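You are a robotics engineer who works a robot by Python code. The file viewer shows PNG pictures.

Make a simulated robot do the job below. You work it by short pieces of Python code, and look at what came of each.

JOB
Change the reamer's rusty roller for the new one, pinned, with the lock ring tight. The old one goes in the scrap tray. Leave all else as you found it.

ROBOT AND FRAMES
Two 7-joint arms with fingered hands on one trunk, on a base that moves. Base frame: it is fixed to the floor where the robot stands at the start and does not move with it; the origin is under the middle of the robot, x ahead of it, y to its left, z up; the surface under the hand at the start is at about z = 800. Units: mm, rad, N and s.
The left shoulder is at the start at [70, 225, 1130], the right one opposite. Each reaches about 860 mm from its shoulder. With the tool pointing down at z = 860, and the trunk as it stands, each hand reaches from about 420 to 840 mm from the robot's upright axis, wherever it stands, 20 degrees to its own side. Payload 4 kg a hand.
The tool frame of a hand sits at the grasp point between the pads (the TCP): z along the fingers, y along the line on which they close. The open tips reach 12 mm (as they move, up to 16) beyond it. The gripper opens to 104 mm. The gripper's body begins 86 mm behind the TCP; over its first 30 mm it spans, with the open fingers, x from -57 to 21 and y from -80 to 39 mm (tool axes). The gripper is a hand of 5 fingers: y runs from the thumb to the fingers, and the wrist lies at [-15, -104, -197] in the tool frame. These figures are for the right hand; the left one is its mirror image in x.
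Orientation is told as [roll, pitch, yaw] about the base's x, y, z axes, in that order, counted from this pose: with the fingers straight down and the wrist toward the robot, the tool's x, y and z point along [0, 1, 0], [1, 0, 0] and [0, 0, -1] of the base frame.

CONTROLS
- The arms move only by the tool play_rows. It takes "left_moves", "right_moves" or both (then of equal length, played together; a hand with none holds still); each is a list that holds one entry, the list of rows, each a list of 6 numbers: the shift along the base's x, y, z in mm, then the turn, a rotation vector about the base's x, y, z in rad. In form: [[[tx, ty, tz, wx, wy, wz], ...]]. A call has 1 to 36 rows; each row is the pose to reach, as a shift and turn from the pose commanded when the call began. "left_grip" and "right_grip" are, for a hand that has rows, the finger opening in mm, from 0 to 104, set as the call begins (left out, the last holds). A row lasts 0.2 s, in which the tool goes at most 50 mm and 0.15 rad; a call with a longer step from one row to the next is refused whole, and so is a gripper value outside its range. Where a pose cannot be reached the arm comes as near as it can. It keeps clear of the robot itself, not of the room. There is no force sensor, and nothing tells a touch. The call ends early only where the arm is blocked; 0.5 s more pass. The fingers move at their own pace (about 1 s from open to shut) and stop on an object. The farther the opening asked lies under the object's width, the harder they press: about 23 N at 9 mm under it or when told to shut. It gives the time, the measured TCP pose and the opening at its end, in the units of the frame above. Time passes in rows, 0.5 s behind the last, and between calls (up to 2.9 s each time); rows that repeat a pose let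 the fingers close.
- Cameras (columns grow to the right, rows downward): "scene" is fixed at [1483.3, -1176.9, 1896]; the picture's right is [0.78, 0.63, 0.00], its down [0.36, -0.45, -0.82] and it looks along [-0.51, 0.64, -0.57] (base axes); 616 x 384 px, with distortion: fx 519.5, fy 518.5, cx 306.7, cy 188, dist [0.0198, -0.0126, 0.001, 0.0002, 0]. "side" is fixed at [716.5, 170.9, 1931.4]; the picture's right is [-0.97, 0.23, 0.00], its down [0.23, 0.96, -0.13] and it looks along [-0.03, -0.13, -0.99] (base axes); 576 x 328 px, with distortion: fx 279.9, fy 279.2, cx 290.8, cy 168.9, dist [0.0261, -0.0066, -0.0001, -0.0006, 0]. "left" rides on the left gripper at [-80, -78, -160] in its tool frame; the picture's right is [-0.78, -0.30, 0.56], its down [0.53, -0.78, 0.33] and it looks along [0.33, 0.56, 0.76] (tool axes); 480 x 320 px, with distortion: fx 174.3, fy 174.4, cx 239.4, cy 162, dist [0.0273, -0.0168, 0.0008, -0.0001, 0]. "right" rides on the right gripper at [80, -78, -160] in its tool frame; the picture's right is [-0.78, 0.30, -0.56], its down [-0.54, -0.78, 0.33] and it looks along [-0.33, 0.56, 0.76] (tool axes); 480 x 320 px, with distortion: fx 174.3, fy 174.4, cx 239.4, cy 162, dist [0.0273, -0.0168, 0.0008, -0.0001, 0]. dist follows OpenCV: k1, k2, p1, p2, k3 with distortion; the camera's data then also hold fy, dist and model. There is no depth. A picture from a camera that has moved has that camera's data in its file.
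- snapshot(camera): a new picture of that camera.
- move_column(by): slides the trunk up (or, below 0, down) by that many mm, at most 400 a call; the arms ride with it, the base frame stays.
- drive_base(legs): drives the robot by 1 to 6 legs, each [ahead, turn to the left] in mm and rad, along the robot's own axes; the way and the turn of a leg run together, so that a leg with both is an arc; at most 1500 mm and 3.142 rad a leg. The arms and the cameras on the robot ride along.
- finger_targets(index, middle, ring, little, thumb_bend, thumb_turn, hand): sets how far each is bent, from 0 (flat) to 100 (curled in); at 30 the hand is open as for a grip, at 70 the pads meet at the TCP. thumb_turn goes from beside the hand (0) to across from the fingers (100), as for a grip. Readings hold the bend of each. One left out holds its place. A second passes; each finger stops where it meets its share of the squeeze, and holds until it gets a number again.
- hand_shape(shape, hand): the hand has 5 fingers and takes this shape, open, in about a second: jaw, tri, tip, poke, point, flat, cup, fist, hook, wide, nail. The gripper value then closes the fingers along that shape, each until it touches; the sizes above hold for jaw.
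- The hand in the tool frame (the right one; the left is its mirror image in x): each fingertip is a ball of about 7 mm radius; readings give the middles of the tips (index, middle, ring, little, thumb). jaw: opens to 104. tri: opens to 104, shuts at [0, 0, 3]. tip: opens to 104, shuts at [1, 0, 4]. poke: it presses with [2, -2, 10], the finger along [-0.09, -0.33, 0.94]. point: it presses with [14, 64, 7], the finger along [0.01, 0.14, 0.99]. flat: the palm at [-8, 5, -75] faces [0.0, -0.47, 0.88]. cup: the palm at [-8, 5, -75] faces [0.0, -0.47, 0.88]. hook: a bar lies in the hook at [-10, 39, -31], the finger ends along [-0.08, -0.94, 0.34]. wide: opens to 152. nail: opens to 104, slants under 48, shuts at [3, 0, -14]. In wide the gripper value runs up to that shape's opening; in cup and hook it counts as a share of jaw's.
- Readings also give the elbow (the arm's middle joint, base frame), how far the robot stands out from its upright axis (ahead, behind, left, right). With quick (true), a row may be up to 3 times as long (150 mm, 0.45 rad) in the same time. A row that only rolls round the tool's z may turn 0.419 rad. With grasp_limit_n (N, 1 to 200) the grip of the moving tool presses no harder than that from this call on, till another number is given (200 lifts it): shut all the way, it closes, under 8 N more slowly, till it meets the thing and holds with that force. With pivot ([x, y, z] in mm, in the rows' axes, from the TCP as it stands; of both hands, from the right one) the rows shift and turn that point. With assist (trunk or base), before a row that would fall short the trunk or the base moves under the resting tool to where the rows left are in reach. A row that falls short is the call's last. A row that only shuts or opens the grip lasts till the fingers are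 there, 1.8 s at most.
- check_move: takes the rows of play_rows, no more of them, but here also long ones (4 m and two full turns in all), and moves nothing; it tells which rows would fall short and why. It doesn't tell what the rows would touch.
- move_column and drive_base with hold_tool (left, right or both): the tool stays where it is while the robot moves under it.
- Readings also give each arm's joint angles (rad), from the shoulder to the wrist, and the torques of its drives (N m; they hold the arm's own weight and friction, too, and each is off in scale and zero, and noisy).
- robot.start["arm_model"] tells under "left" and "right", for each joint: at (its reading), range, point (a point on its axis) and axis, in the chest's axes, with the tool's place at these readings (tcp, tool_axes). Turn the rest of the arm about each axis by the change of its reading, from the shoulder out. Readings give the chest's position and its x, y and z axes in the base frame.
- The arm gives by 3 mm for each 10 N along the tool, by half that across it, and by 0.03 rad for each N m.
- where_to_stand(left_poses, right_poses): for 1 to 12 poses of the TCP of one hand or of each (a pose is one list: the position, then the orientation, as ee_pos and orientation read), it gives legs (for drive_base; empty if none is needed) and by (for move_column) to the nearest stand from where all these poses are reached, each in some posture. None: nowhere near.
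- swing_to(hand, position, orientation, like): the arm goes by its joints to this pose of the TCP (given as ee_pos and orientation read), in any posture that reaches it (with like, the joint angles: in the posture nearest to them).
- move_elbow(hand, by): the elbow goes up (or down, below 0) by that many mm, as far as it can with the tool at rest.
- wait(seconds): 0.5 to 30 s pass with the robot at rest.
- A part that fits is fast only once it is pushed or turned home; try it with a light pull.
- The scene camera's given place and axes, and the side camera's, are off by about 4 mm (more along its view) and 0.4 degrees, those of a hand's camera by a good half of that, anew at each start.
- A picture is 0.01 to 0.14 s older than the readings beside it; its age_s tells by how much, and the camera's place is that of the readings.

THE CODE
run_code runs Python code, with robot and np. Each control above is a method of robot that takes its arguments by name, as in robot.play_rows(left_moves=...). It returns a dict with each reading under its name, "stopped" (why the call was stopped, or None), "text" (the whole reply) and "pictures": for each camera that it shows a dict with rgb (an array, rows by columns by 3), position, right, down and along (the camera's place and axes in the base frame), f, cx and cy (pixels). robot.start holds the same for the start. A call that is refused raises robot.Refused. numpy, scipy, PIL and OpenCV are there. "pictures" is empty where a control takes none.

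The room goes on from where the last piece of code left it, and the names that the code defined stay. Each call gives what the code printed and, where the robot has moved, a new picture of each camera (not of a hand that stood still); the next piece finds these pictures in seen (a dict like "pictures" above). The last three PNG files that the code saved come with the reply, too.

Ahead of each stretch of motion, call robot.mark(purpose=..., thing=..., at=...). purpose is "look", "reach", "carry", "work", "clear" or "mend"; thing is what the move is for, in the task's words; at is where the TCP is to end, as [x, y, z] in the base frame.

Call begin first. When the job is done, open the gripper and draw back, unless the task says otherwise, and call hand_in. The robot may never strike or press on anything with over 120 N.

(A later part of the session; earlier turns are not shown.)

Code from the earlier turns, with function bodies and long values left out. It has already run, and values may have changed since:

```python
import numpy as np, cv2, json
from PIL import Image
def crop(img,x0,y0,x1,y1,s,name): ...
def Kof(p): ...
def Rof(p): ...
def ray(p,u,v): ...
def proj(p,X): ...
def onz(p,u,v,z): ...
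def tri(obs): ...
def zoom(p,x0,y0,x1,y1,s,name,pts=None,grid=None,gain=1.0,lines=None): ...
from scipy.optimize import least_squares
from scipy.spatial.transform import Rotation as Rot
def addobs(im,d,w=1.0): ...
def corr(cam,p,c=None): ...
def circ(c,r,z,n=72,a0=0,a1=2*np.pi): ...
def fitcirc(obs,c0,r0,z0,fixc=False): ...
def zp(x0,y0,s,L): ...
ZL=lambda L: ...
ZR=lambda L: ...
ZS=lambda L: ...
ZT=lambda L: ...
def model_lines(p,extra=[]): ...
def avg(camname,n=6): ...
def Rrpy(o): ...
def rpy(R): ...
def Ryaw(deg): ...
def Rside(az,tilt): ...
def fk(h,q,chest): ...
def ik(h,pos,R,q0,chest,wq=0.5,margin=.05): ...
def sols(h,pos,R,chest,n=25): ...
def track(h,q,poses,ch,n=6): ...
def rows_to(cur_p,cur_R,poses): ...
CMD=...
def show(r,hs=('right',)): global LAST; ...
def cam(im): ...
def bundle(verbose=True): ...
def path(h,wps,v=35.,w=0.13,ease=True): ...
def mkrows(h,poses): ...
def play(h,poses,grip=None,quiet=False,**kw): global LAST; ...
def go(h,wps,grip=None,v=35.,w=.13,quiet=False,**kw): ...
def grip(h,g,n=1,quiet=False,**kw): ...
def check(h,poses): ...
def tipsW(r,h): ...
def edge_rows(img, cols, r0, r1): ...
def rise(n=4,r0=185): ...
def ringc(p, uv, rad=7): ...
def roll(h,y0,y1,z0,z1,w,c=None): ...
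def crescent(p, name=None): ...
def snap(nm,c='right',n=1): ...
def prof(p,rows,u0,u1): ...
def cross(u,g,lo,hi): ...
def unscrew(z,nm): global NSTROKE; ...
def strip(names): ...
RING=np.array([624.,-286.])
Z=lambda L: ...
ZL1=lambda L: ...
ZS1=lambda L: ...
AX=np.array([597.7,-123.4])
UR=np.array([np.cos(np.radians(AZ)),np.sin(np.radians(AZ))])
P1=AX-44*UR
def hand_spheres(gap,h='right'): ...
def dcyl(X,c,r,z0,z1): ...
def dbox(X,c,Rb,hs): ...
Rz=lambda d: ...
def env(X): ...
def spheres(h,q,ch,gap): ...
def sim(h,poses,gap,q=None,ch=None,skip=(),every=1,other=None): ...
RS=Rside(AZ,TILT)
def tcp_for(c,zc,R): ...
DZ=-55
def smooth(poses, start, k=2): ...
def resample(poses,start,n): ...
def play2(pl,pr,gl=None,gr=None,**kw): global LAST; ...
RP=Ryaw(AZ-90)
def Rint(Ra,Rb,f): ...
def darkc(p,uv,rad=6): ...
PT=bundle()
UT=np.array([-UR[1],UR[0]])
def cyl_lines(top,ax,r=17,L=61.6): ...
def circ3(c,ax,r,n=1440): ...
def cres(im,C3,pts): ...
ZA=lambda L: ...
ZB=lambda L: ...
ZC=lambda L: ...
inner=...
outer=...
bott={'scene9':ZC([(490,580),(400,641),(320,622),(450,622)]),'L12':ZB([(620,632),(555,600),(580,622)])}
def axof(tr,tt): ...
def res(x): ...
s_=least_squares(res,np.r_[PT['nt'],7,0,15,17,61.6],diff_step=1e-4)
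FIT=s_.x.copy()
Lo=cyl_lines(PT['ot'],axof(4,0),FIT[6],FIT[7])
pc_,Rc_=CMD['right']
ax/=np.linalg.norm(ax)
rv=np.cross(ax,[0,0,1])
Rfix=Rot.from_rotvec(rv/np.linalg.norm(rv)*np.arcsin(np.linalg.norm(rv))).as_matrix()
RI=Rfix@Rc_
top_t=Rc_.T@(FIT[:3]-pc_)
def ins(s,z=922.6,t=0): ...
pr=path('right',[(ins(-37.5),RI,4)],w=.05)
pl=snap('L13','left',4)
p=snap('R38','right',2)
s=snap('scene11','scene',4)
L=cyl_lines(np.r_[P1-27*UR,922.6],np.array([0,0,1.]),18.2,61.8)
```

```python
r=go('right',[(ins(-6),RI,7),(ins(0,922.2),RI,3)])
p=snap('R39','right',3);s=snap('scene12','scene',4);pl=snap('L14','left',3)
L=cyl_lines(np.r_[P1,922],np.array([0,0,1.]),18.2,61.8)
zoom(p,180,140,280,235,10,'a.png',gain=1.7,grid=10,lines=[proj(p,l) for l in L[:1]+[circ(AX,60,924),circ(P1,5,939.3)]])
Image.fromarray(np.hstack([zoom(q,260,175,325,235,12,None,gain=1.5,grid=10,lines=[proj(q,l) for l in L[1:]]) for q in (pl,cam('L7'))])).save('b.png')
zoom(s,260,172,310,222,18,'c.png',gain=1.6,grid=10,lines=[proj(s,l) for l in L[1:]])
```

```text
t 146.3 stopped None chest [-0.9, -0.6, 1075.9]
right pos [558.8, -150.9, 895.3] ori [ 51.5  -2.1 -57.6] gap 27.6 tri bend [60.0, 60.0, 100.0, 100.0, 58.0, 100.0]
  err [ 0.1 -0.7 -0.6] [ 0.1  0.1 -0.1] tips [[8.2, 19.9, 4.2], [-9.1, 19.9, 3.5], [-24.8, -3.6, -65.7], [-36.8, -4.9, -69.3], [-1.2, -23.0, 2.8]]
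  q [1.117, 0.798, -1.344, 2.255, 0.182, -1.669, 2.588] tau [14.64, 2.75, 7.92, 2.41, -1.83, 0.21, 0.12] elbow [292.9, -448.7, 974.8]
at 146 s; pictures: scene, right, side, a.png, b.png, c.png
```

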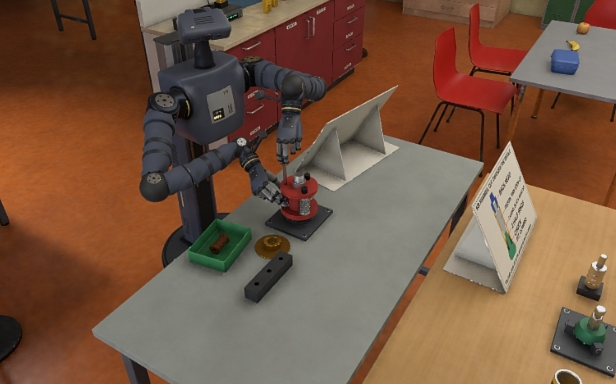

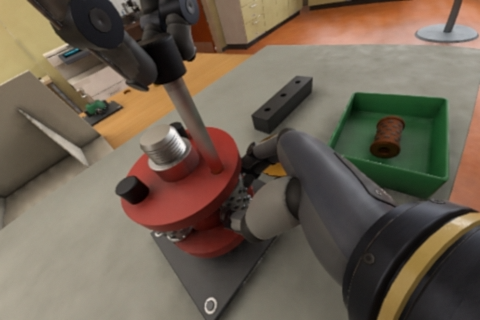

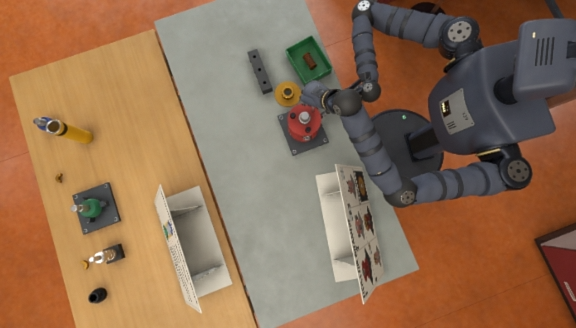

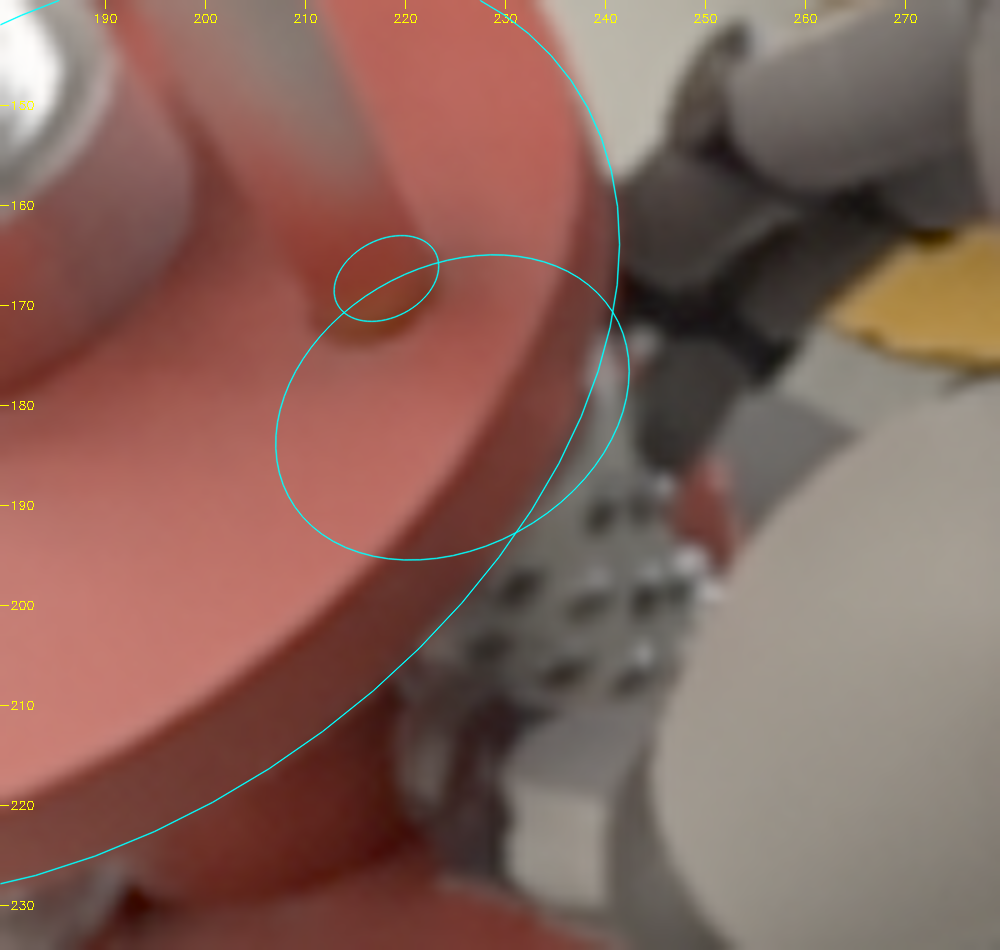

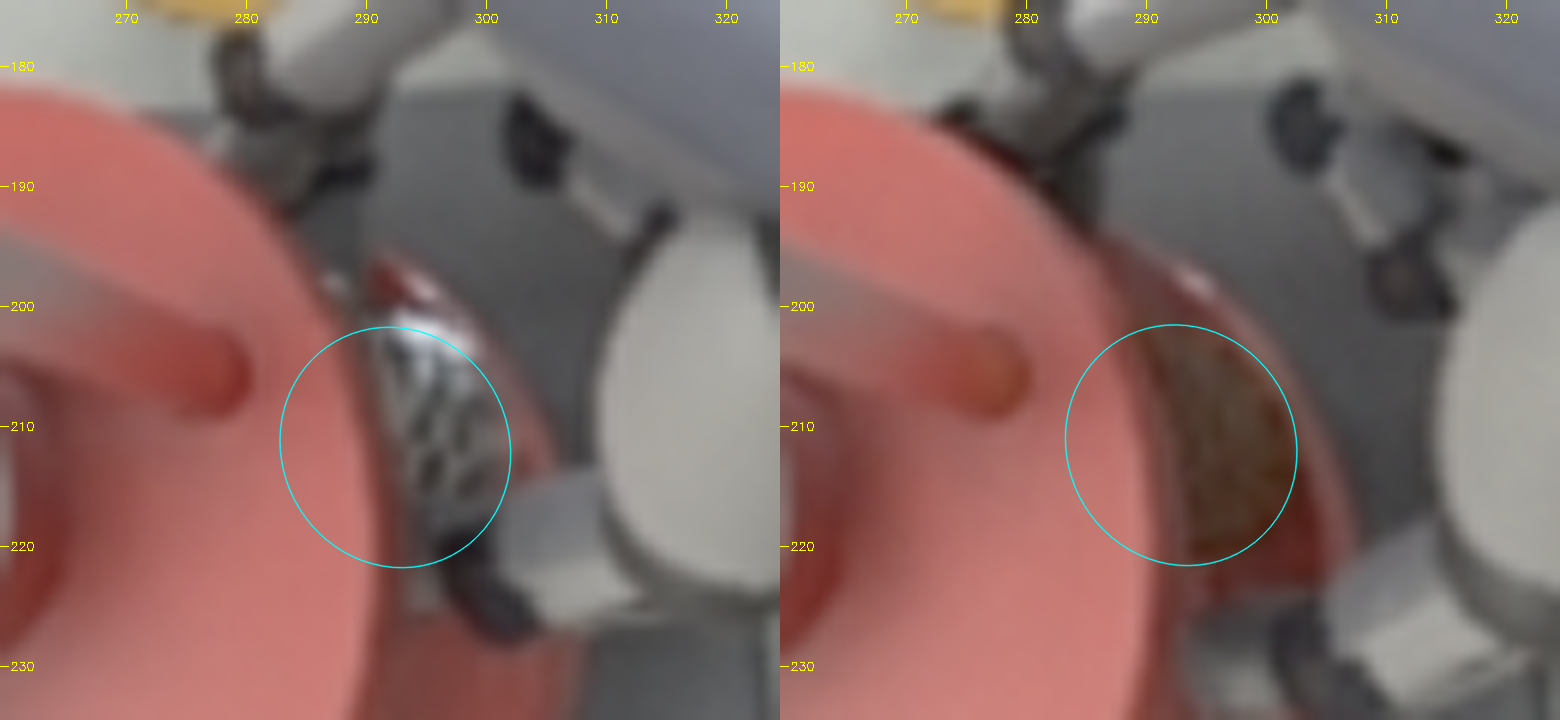

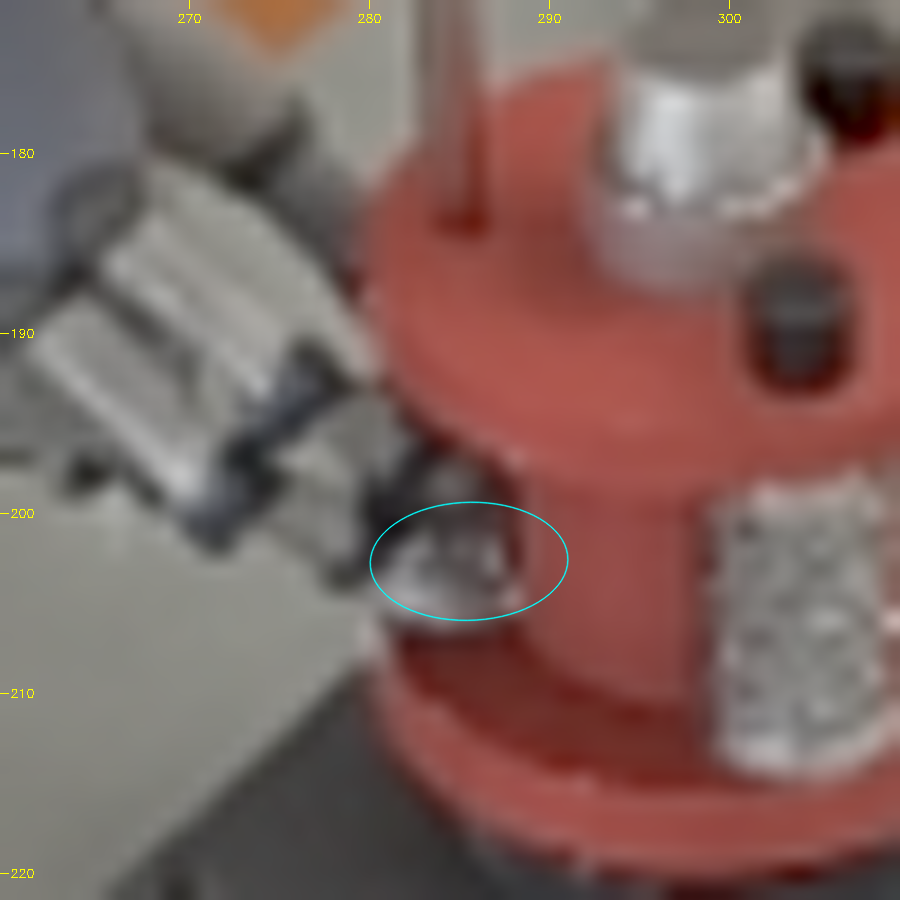

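```python
robot.mark(purpose='work',thing='pin',at=[float(P1[0]),float(P1[1]),950])
for z in (1030,1023,1014):
    r=go('left',[(np.r_[P1,z],RP,3.5)],quiet=True)
    e=np.array(r['left_ee_pos'])-CMD['left'][0];print(z,e.round(1),r['left_finger_gap'],r['left_joint torques'][:4],np.round(np.array(r['right_ee_pos'])-CMD['right'][0],1))
    if e[2]>2.0 or r['stopped']:break
pl=snap('L15','left',3);p=snap('R40','right',2)
Image.fromarray(np.hstack([zoom(q,215,165,315,235,8,None,gain=1.7,grid=10) for q in (cam('L14'),pl)])).save('a.png')
Image.fromarray(np.hstack([zoom(q,110,10,280,235,4,None,gain=1.7,grid=10) for q in (cam('R39'),p)])).save('b.png')
```

```text
1030 [ 0.3  1.5 -0.5] 10.3 [20.24, -0.43, 7.43, 1.44] [ 0.1 -0.7 -0.5]
1023 [0.1 0.2 0.3] 10.1 [19.39, 0.65, 7.86, 2.36] [ 0.1 -0.8 -0.5]
1014 [1.2 0.5 0.5] 10.0 [19.16, -0.33, 8.04, 1.92] [ 0.1 -0.7 -0.5]
at 149 s; pictures: scene, left, side, a.png, b.png
```

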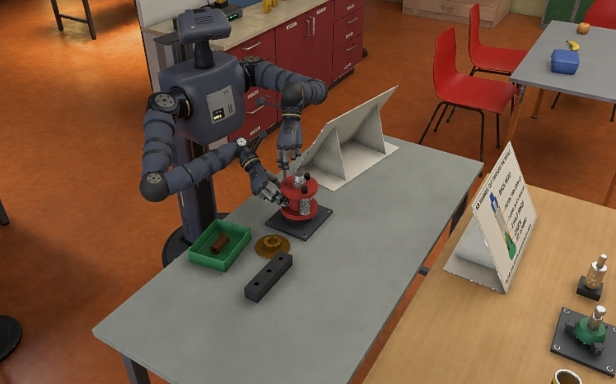

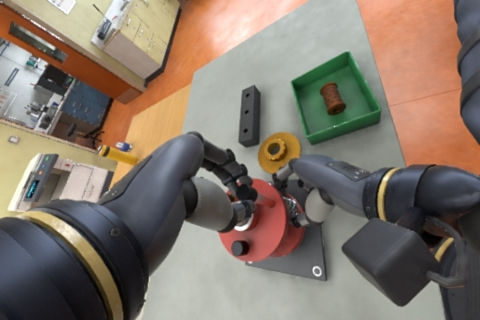

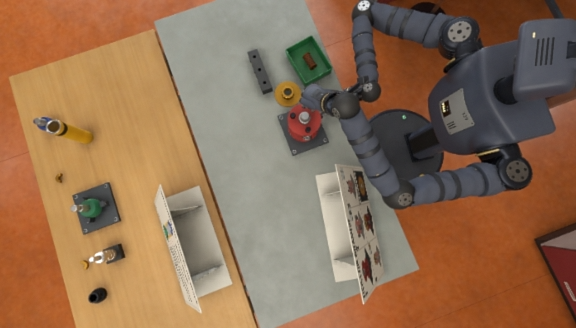

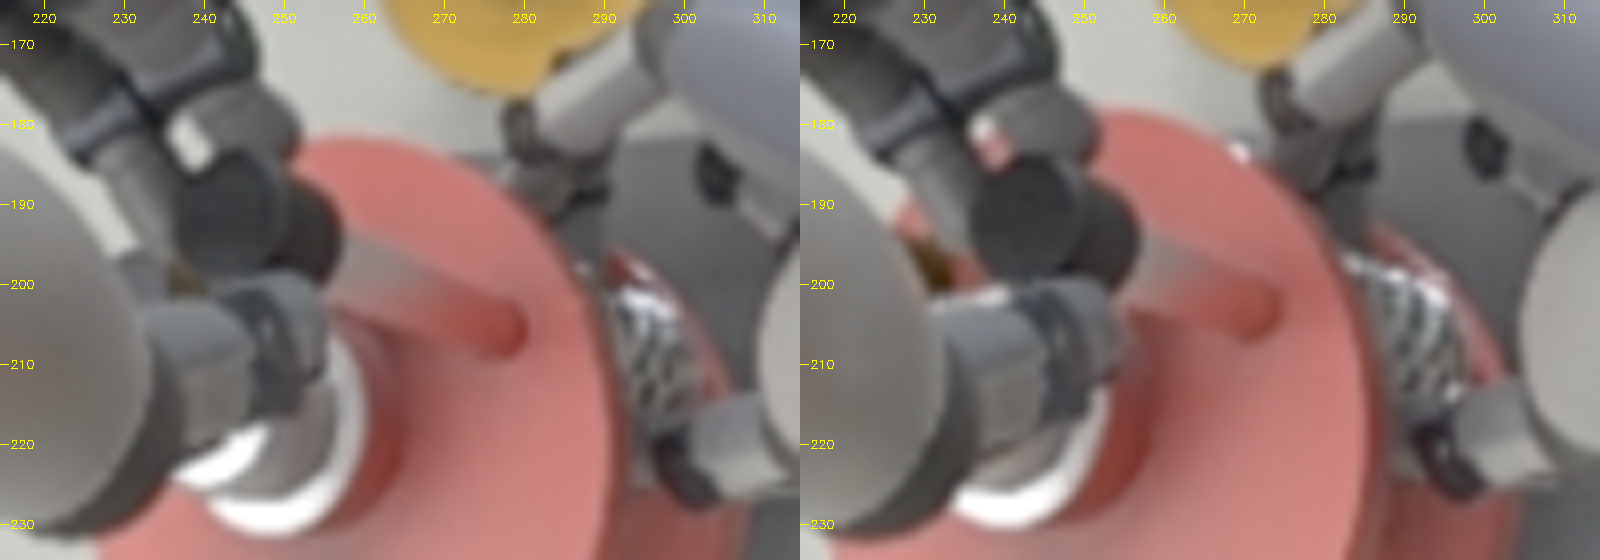

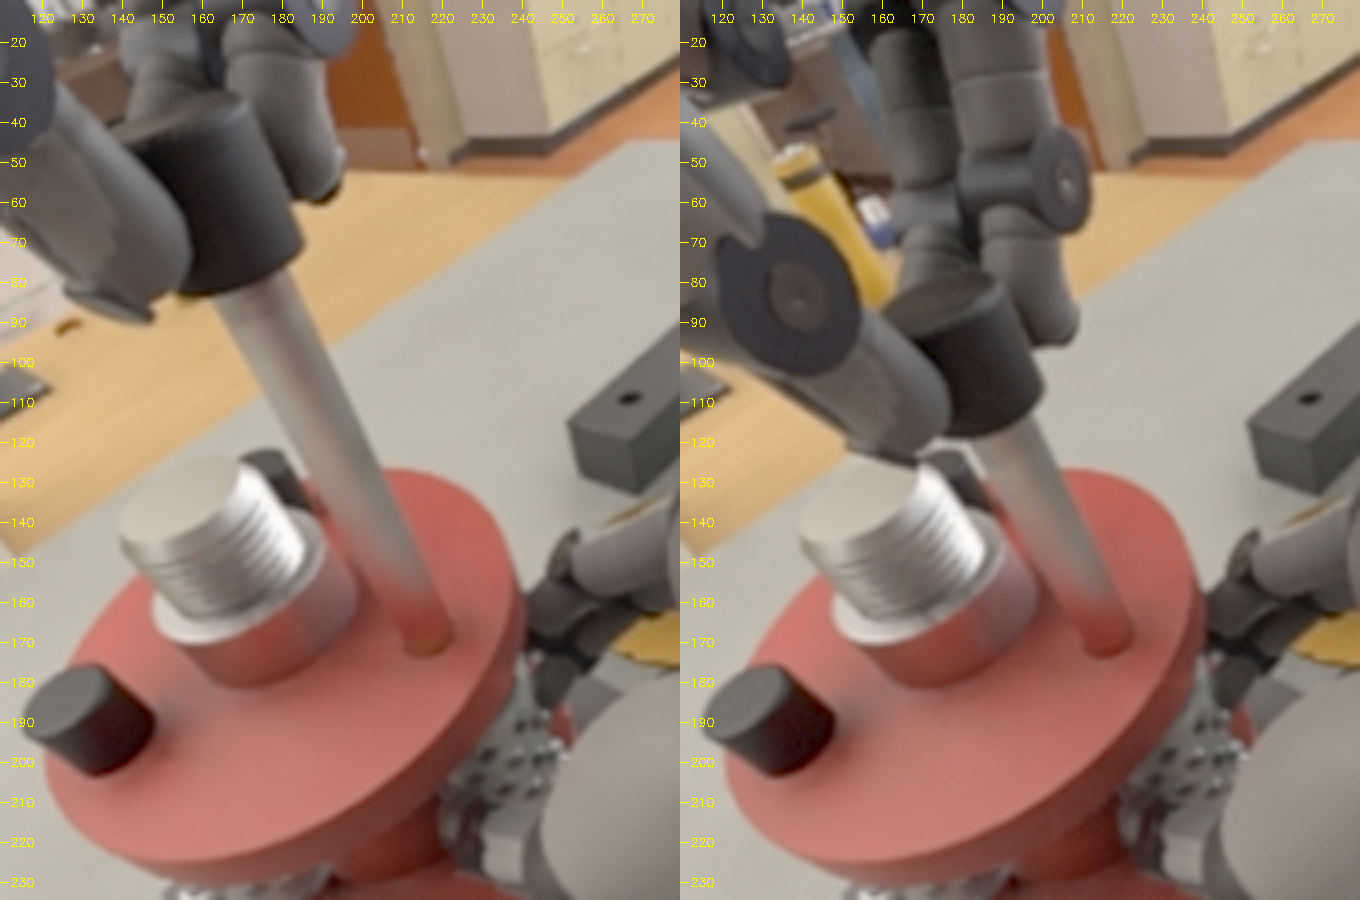

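```python
pre=tcp_for(P1-50*UR,890.5,RS)
robot.mark(purpose='clear',thing='new roller',at=[float(x) for x in pre])
r=play('right',[tuple(CMD['right'])]*2+path('right',[(ins(-22,922.2),RI,11),(pre,RS,14)]),grip=54,quiet=True)
robot.mark(purpose='work',thing='pin',at=[float(P1[0]),float(P1[1]),950])
for z,v in ((978,9),(970,4),(962,4)):
    r=go('left',[(np.r_[P1,z],RP,v)],quiet=True)
    e=np.array(r['left_ee_pos'])-CMD['left'][0];print(z,e.round(1),r['left_finger_gap'],r['left_joint torques'][:4])
    if e[2]>2.0 or r['stopped']:break
pl=snap('L16','left',3);p=snap('R41','right',2)
Image.fromarray(np.hstack([zoom(q,215,165,315,235,8,None,gain=1.7,grid=10) for q in (cam('L15'),pl)])).save('a.png')
zoom(p,100,100,250,250,7,'b.png',gain=1.7,grid=10)
```

```text
978 [1.5 0.7 0.6] 9.8 [18.41, -2.36, 7.33, 3.32]
970 [1.5 0.3 1.1] 9.8 [18.49, -1.82, 7.22, 3.87]
962 [1.7 2.6 0.3] 9.8 [18.03, -2.06, 7.04, 3.0]
at 155 s; pictures: scene, right, left, side, a.png, b.png
```

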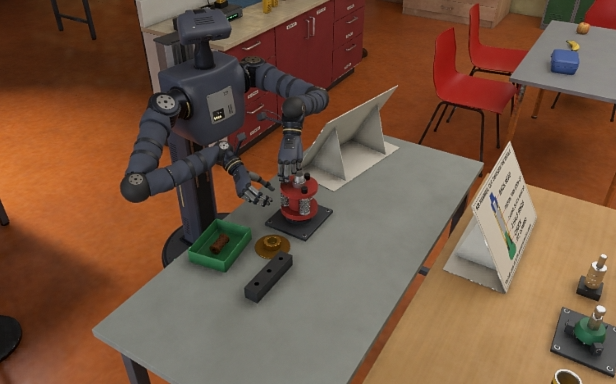

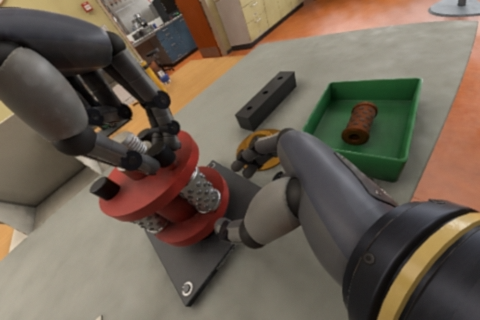

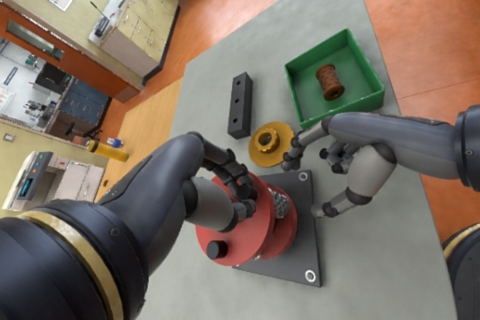

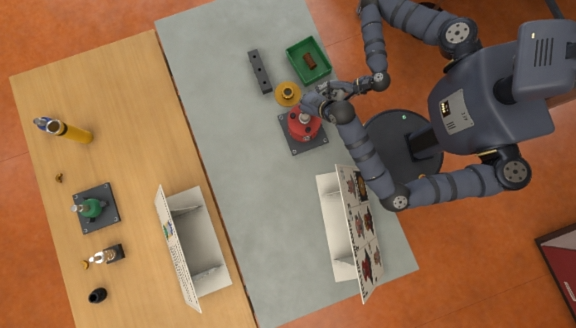

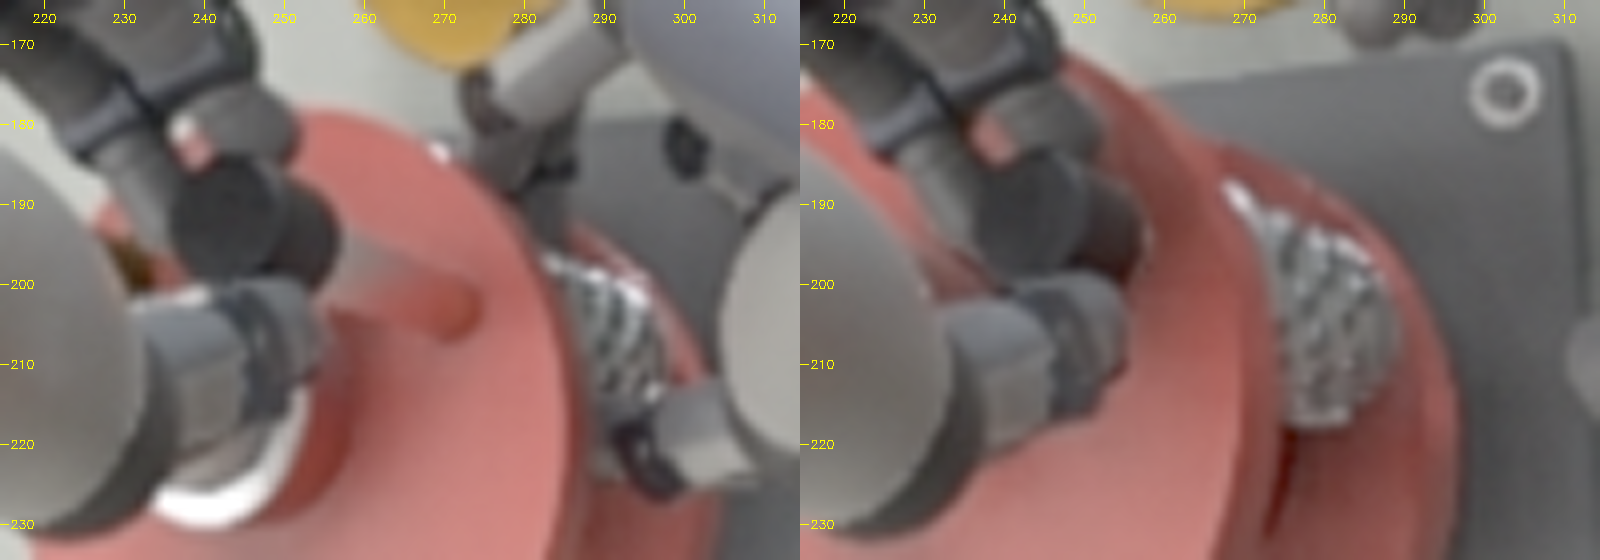

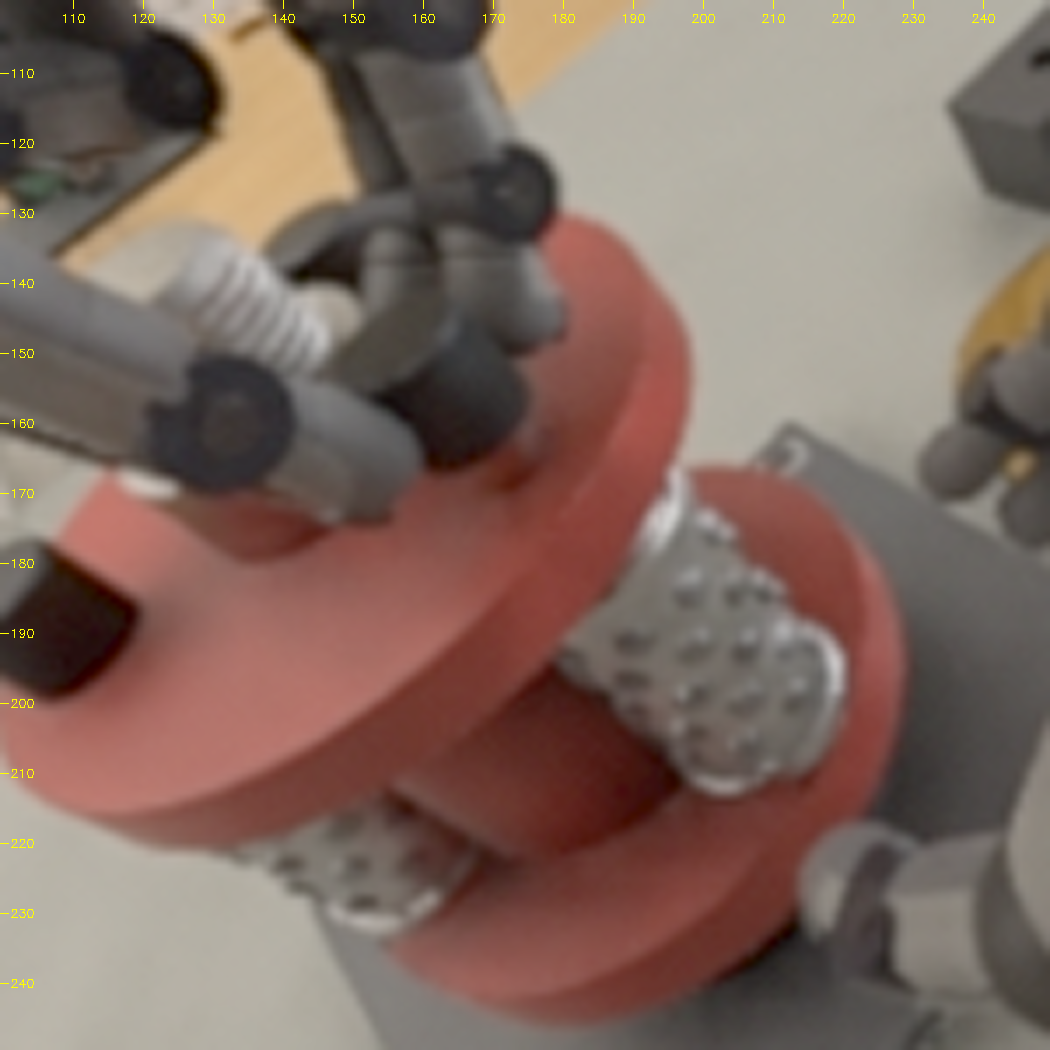

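```python
PP=P1+[1.2,1.0]
r=go('left',[(np.r_[PP,954],RP,3),(np.r_[PP,949.5],RP,2.3)])
pl=snap('L17','left',3);p=snap('R42','right',3)
Image.fromarray(np.hstack([zoom(q,215,165,315,235,8,None,gain=1.7,grid=10) for q in (cam('L4'),pl)])).save('a.png')
Image.fromarray(np.hstack([zoom(q,130,125,230,225,8,None,gain=1.7,grid=10) for q in (cam('R24'),p)])).save('b.png')
```

```text
t 156.4 stopped None chest [0.6, 0.2, 1075.6]
left pos [563.6, -145.2, 952.8] ori [  0.2  -0.4 -57.4] gap 9.9 tri bend [65.0, 68.0, 100.0, 100.0, 65.0, 100.0]
  err [1.9 0.8 3.3] [-0.2 -0.4  0.2] tips [[-9.1, 13.2, 4.0], [8.3, 10.4, 3.5], [25.3, -3.7, -65.4], [37.0, -5.6, -70.4], [0.0, -15.5, 3.4]]
  q [1.468, 0.042, -1.18, 1.321, 1.223, -1.279, 0.216] tau [15.49, -1.2, 5.33, 2.88, 0.7, -0.21, 0.25] elbow [398.7, 221.6, 1048.2]
at 156 s; pictures: scene, left, side, a.png, b.png
```

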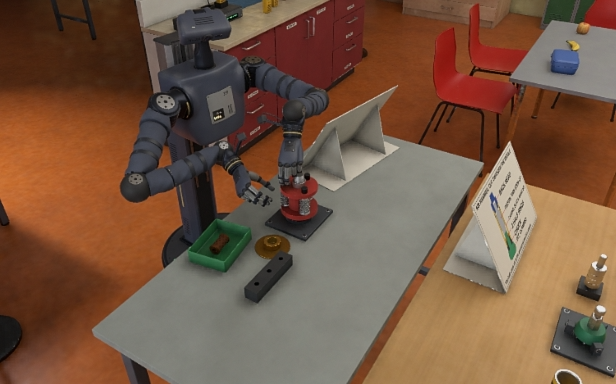

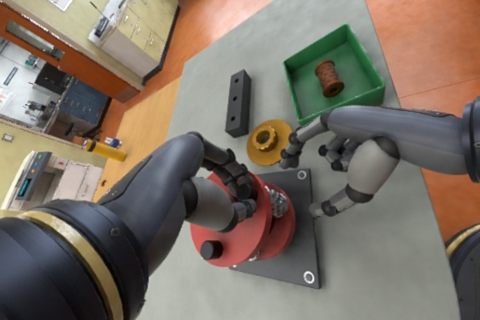

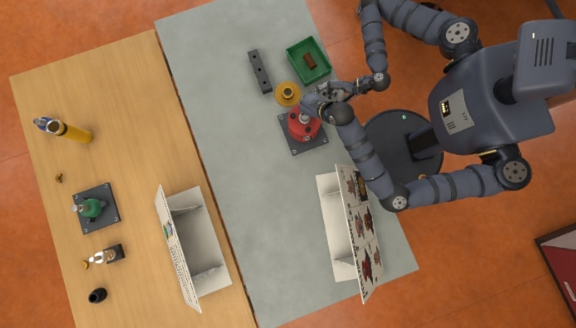

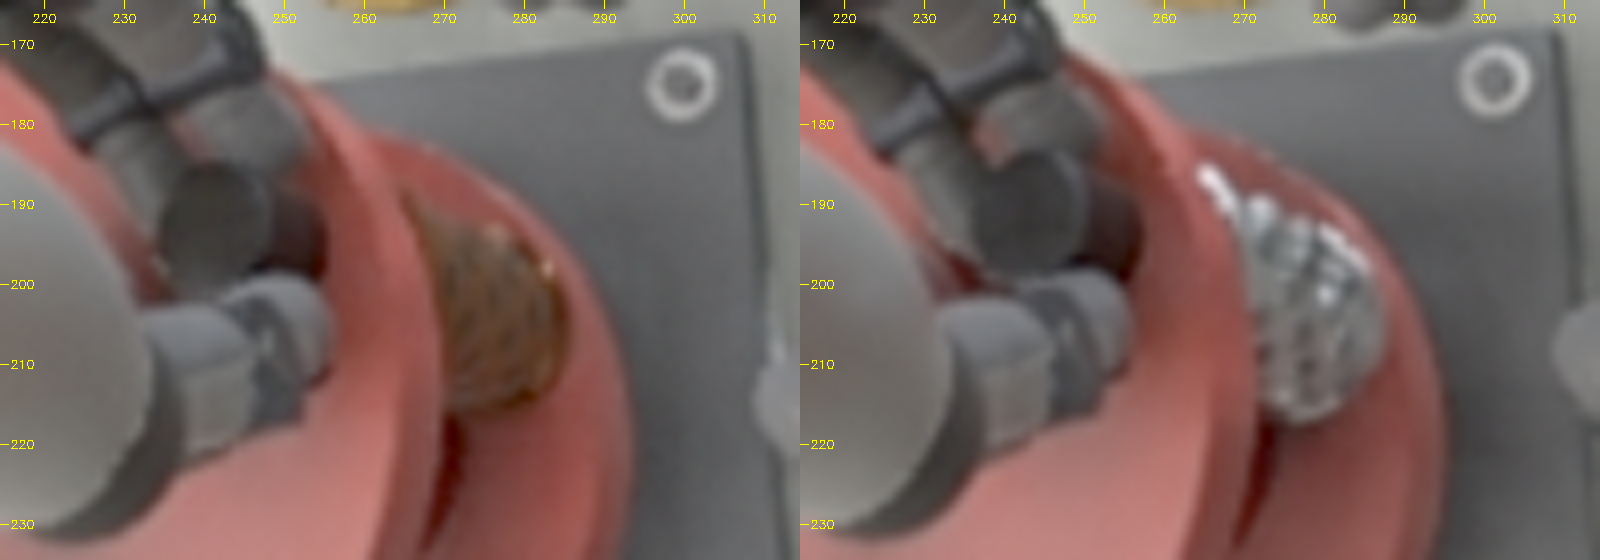

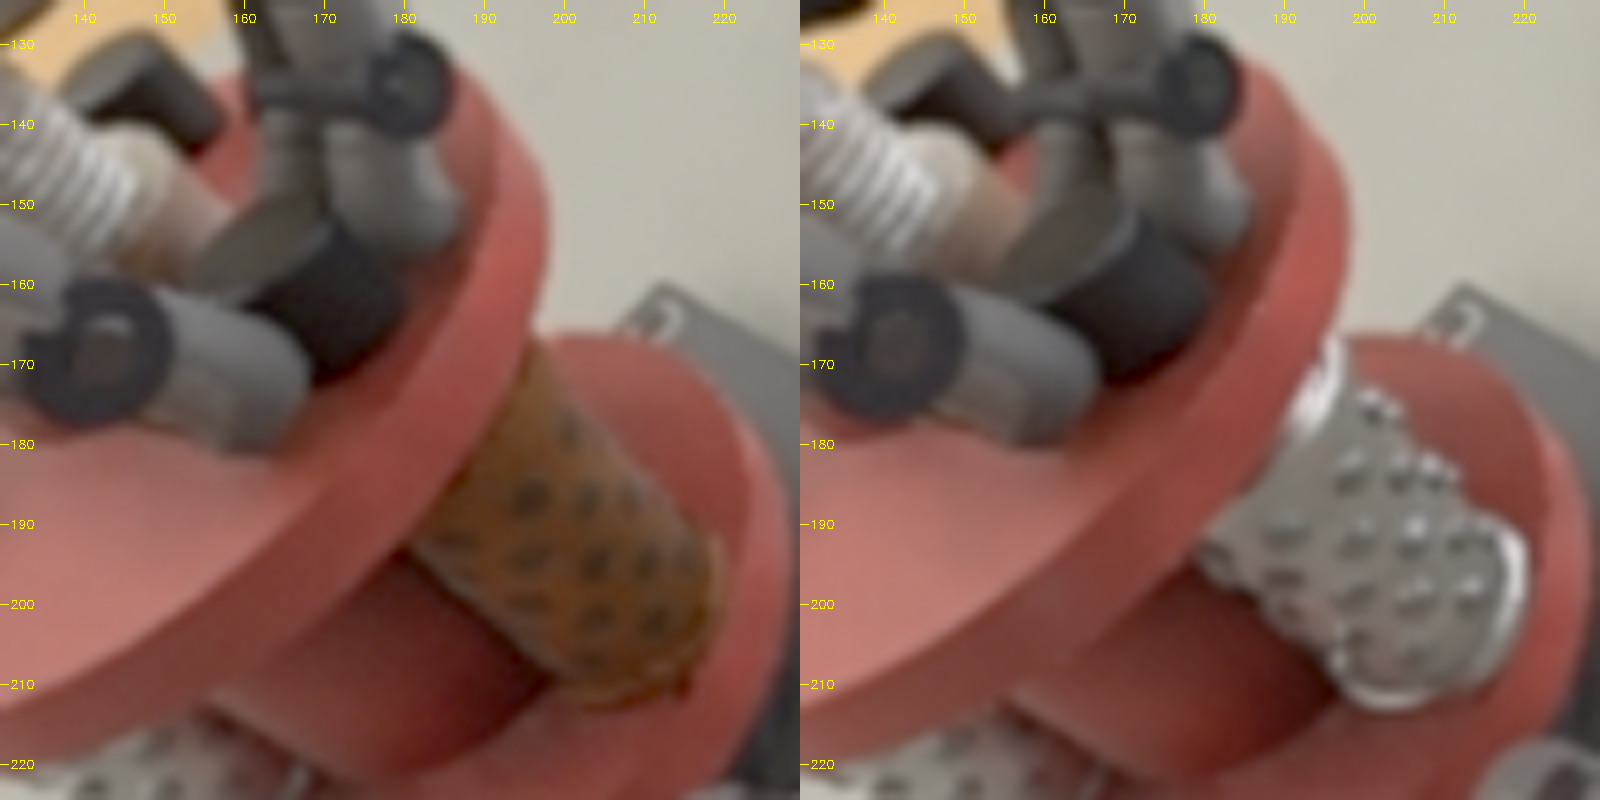

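```python
robot.mark(purpose='clear',thing='pin',at=[521,135,1113.5])
r=play('left',[(np.r_[PP,953],RP)]*2+path('left',[(np.r_[P1,975],RP,11),(np.r_[P1,1010],RP,18)]),grip=40,quiet=True)
p=snap('R43','right',3);pl=snap('L18','left',3)
Image.fromarray(np.hstack([zoom(q,85,120,235,250,5,None,gain=1.5,grid=10) for q in (cam('R23'),p)])).save('a.png')
r=robot.move_column(by=-DZ)
for h in CMD: CMD[h][0]=CMD[h][0]-[0,0,DZ]
show(r,('left','right'))
s=snap('scene13','scene',4)
Image.fromarray(np.hstack([zoom(q,270,160,330,230,12,None,gain=1.5,grid=10) for q in (cam('scene1'),s)])).save('b.png')
pl=snap('L19','left',3)
c_=darkc(pl,proj(pl,np.r_[RING,826])[0],1)
zoom(pl,250,125,320,195,12,'c.png',gain=1.2,grid=10,lines=[proj(pl,circ(RING,56,804)),proj(pl,circ(RING,16.4,828))])
```

```text
t 160.2 stopped None chest [1.3, -0.3, 1129.1]
left pos [561.9, -147.0, 1064.4] ori [  0.1   0.1 -57.4] gap 39.7 tri bend [54.0, 54.0, 95.0, 96.0, 55.0, 100.0]
  err [ 1.4 -0.  -0.6] [ 0.1 -0.   0.2] tips [[-10.1, 27.2, 3.4], [9.1, 26.5, 4.9], [24.5, -7.1, -56.8], [36.2, -8.5, -62.1], [0.4, -28.0, 3.6]]
  q [1.581, 0.01, -1.138, 1.253, 1.304, -1.351, 0.201] tau [20.2, -0.52, 7.89, 1.95, 0.11, 0.58, 0.16] elbow [402.2, 212.2, 1140.3]
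right pos [515.8, -175.6, 946.4] ori [ 57.9   0.  -57.5] gap 54.0 tri bend [49.0, 49.0, 95.0, 97.0, 49.0, 100.0]
  err [ 0.3 -0.  -1.2] [-0.1  0.1  0.1] tips [[8.9, 32.9, 3.2], [-9.3, 35.4, 3.9], [-24.8, -8.2, -55.6], [-37.1, -7.3, -61.9], [0.5, -35.2, 3.0]]
  q [1.026, 0.963, -1.363, 2.429, 0.052, -1.606, 2.723] tau [10.76, 3.56, 6.44, 2.32, -0.98, -0.08, -0.12] elbow [247.0, -483.0, 1025.0]
at 160 s; pictures: scene, right, left, side, a.png, b.png, c.png
```

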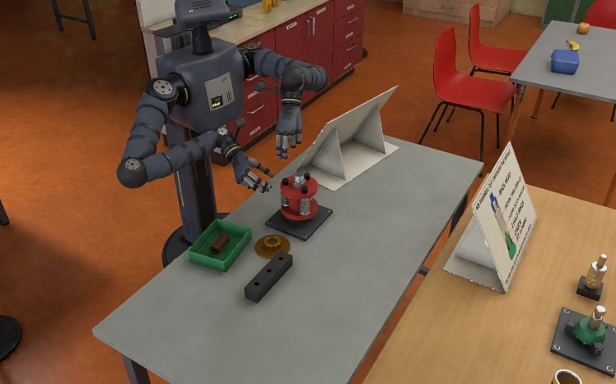

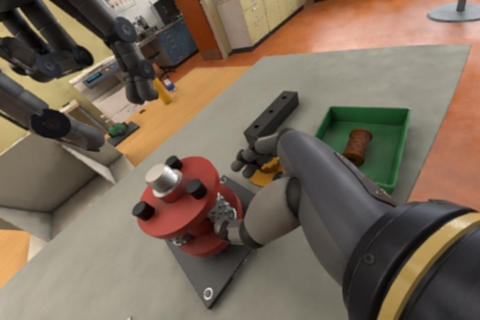

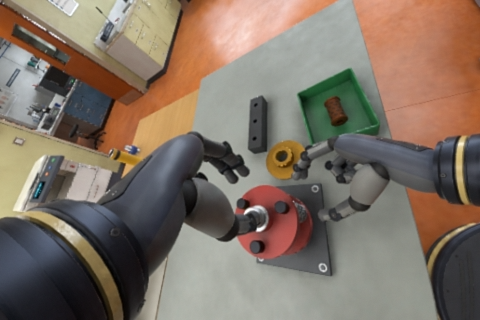

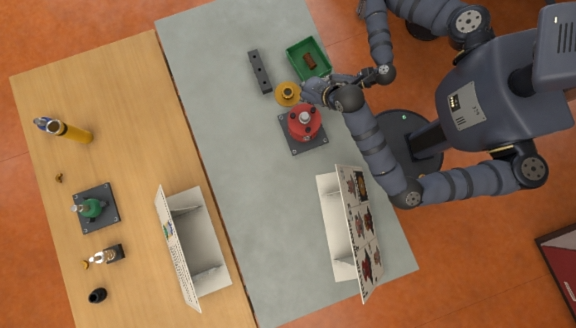

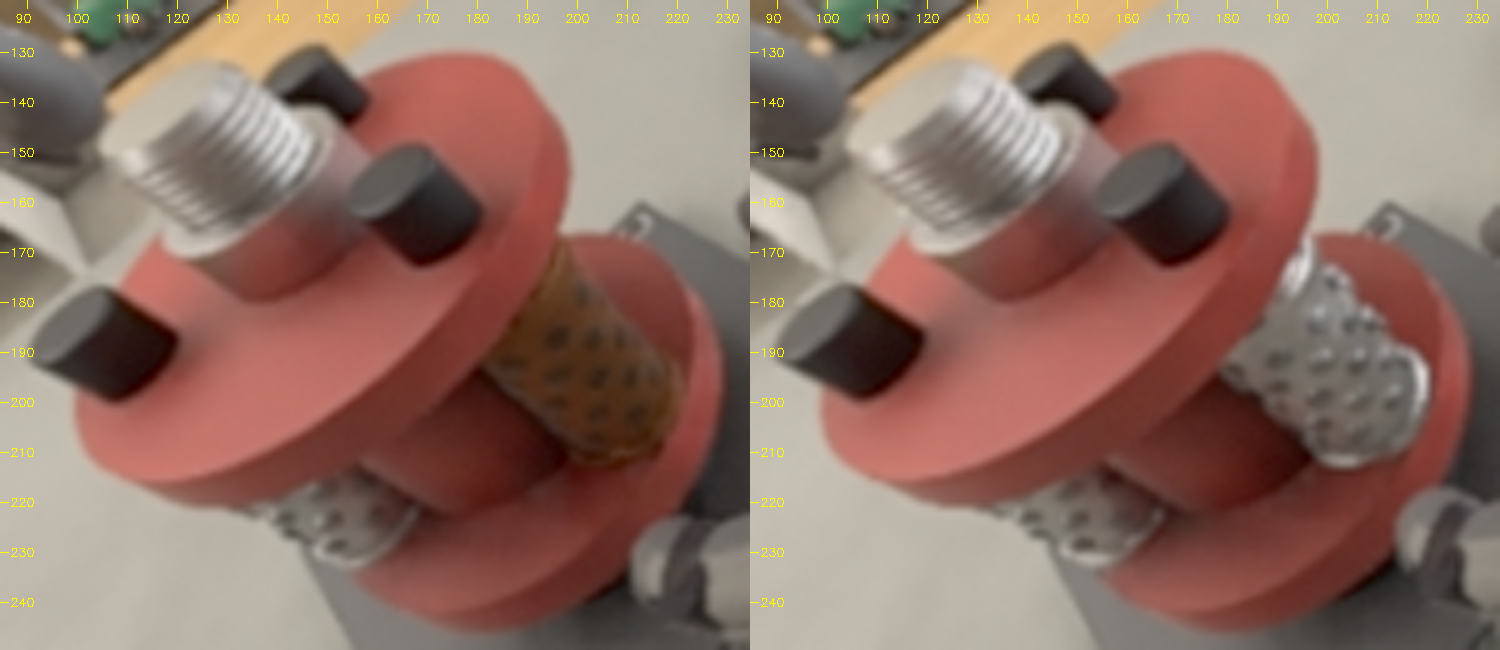

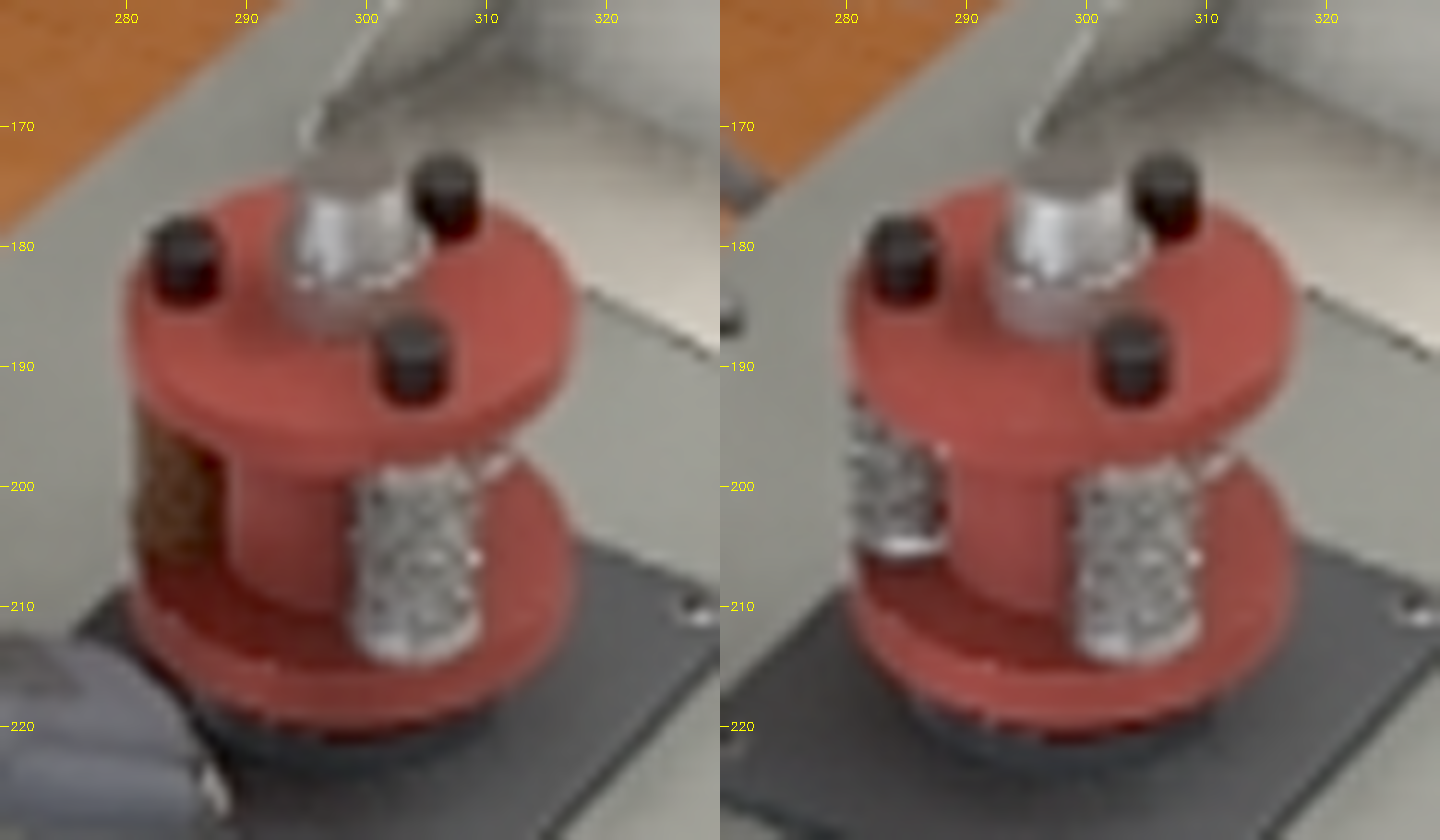

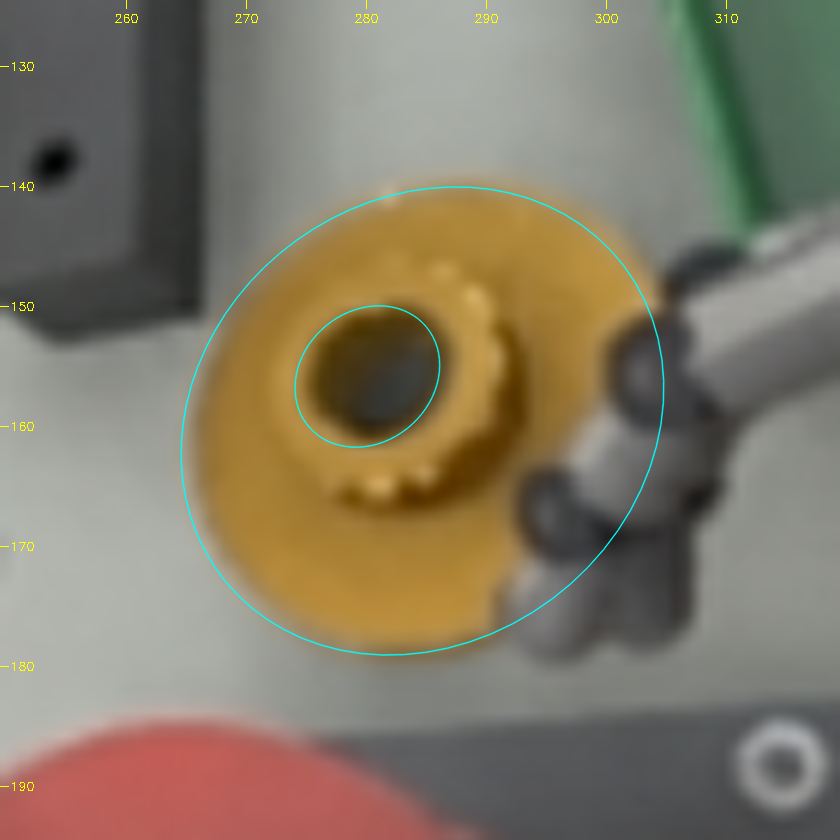

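```python
robot.mark(purpose='reach',thing='lock ring',at=[624,-286,823])
body=smooth(path('right',[([575,-275,925],Ryaw(5)),(np.r_[RING,860],Ryaw(75))],w=.135),tuple(CMD['right']))
pl_=resample(smooth(path('left',[([555,-125,1092],Ryaw(-50)),([535,0,1117],Ryaw(-22)),([521,135,1114],Ryaw(0))]),tuple(CMD['left'])),tuple(CMD['left']),len(body))
sim('right',body,68,every=4,skip=('newr',));sim('left',pl_,40,every=4)
print(robot.check_move(right_moves=mkrows('right',body),left_moves=mkrows('left',pl_))['text'])
```

```text
0 [ 521. -185.  946.] q [ 1.07  1.03 -1.36  2.42  0.13 -1.49  2.6 ] e 0.0 elb [ 236. -499. 1043.] [(32.0, 'up', 'h0'), (58.0, 'core', 'h0')] 
4 [ 543. -221.  937.] q [ 1.25  1.18 -1.39  2.26  0.53 -1.14  1.94] e 0.0 elb [ 209. -523. 1087.] [(41.0, 'up', 'h0'), (68.0, 'core', 'h0')] 
8 [ 564. -257.  929.] q [ 1.41  1.14 -1.44  2.02  0.94 -1.07  1.17] e 0.0 elb [ 225. -517. 1107.] [(59.0, 'up', 'h0'), (86.0, 'core', 'h0')] 
12 [ 585. -277.  912.] q [ 1.44  1.09 -1.47  1.79  1.25 -0.98  0.44] e 0.0 elb [ 240. -509. 1109.] [(59.0, 'tray', 'h10'), (61.0, 'up', 'h2')] 
16 [ 604. -282.  886.] q [ 1.35  1.01 -1.39  1.5   1.7  -0.95 -0.42] e 0.0 elb [ 260. -494. 1090.] [(40.0, 'tray', 'h10'), (45.0, 'ring', 'h1')] 
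20 [ 624. -286.  860.] q [ 1.3   0.8  -1.3   1.08  1.96 -1.25 -1.16] e 0.0 elb [ 307. -449. 1069.] [(23.0, 'ring', 'h1'), (48.0, 'lo', 'h2')] 
0 [ 559. -141. 1071.] q [ 1.59  0.03 -1.14  1.28  1.3  -1.37  0.25] e 0.0 elb [ 401.  215. 1144.] [(81.0, 'stud', 'h1'), (113.0, 'card', 'fore')] 
4 [ 553. -108. 1093.] q [ 1.62  0.11 -1.13  1.41  1.26 -1.44  0.45] e 0.0 elb [ 400.  243. 1155.] [(100.0, 'stud', 'h1'), (122.0, 'card', 'elbow')] 
8 [ 544.  -54. 1106.] q [ 1.65  0.24 -1.12  1.58  1.22 -1.55  0.69] e 0.0 elb [ 394.  285. 1163.] [(114.0, 'card', 'h10'), (121.0, 'stud', 'h0')] 
12 [ 535.    7. 1115.] q [ 1.66  0.37 -1.11  1.73  1.2  -1.67  0.89] e 0.0 elb [ 383.  328. 1167.] [(73.0, 'card', 'h1'), (159.0, 'stud', 'h0')] 
16 [ 528.   71. 1115.] q [ 1.66  0.51 -1.09  1.84  1.2  -1.76  1.02] e 0.0 elb [ 365.  371. 1166.] [(36.0, 'card', 'h1'), (197.0, 'pins', 'h0')] 
20 [ 521.  135. 1114.] q [ 1.66  0.66 -1.07  1.93  1.2  -1.83  1.11] e 0.0 elb [ 342.  412. 1162.] [(35.0, 'card', 'h0'), (246.0, 'pins', 'h0')] 
every row is in reach
left fingertips at the last pose, as now bent (base frame): [[548.0, 126.0, 1110.0], [548.0, 144.0, 1110.0], [514.0, 160.0, 1170.0], [513.0, 171.0, 1176.0], [493.0, 135.0, 1111.0]]
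right fingertips at the last pose, as now bent (base frame): [[624.0, -252.0, 856.0], [642.0, -254.0, 856.0], [647.0, -299.0, 915.0], [658.0, -303.0, 922.0], [615.0, -320.0, 857.0]]
at 160 s; pictures: scene, side
```

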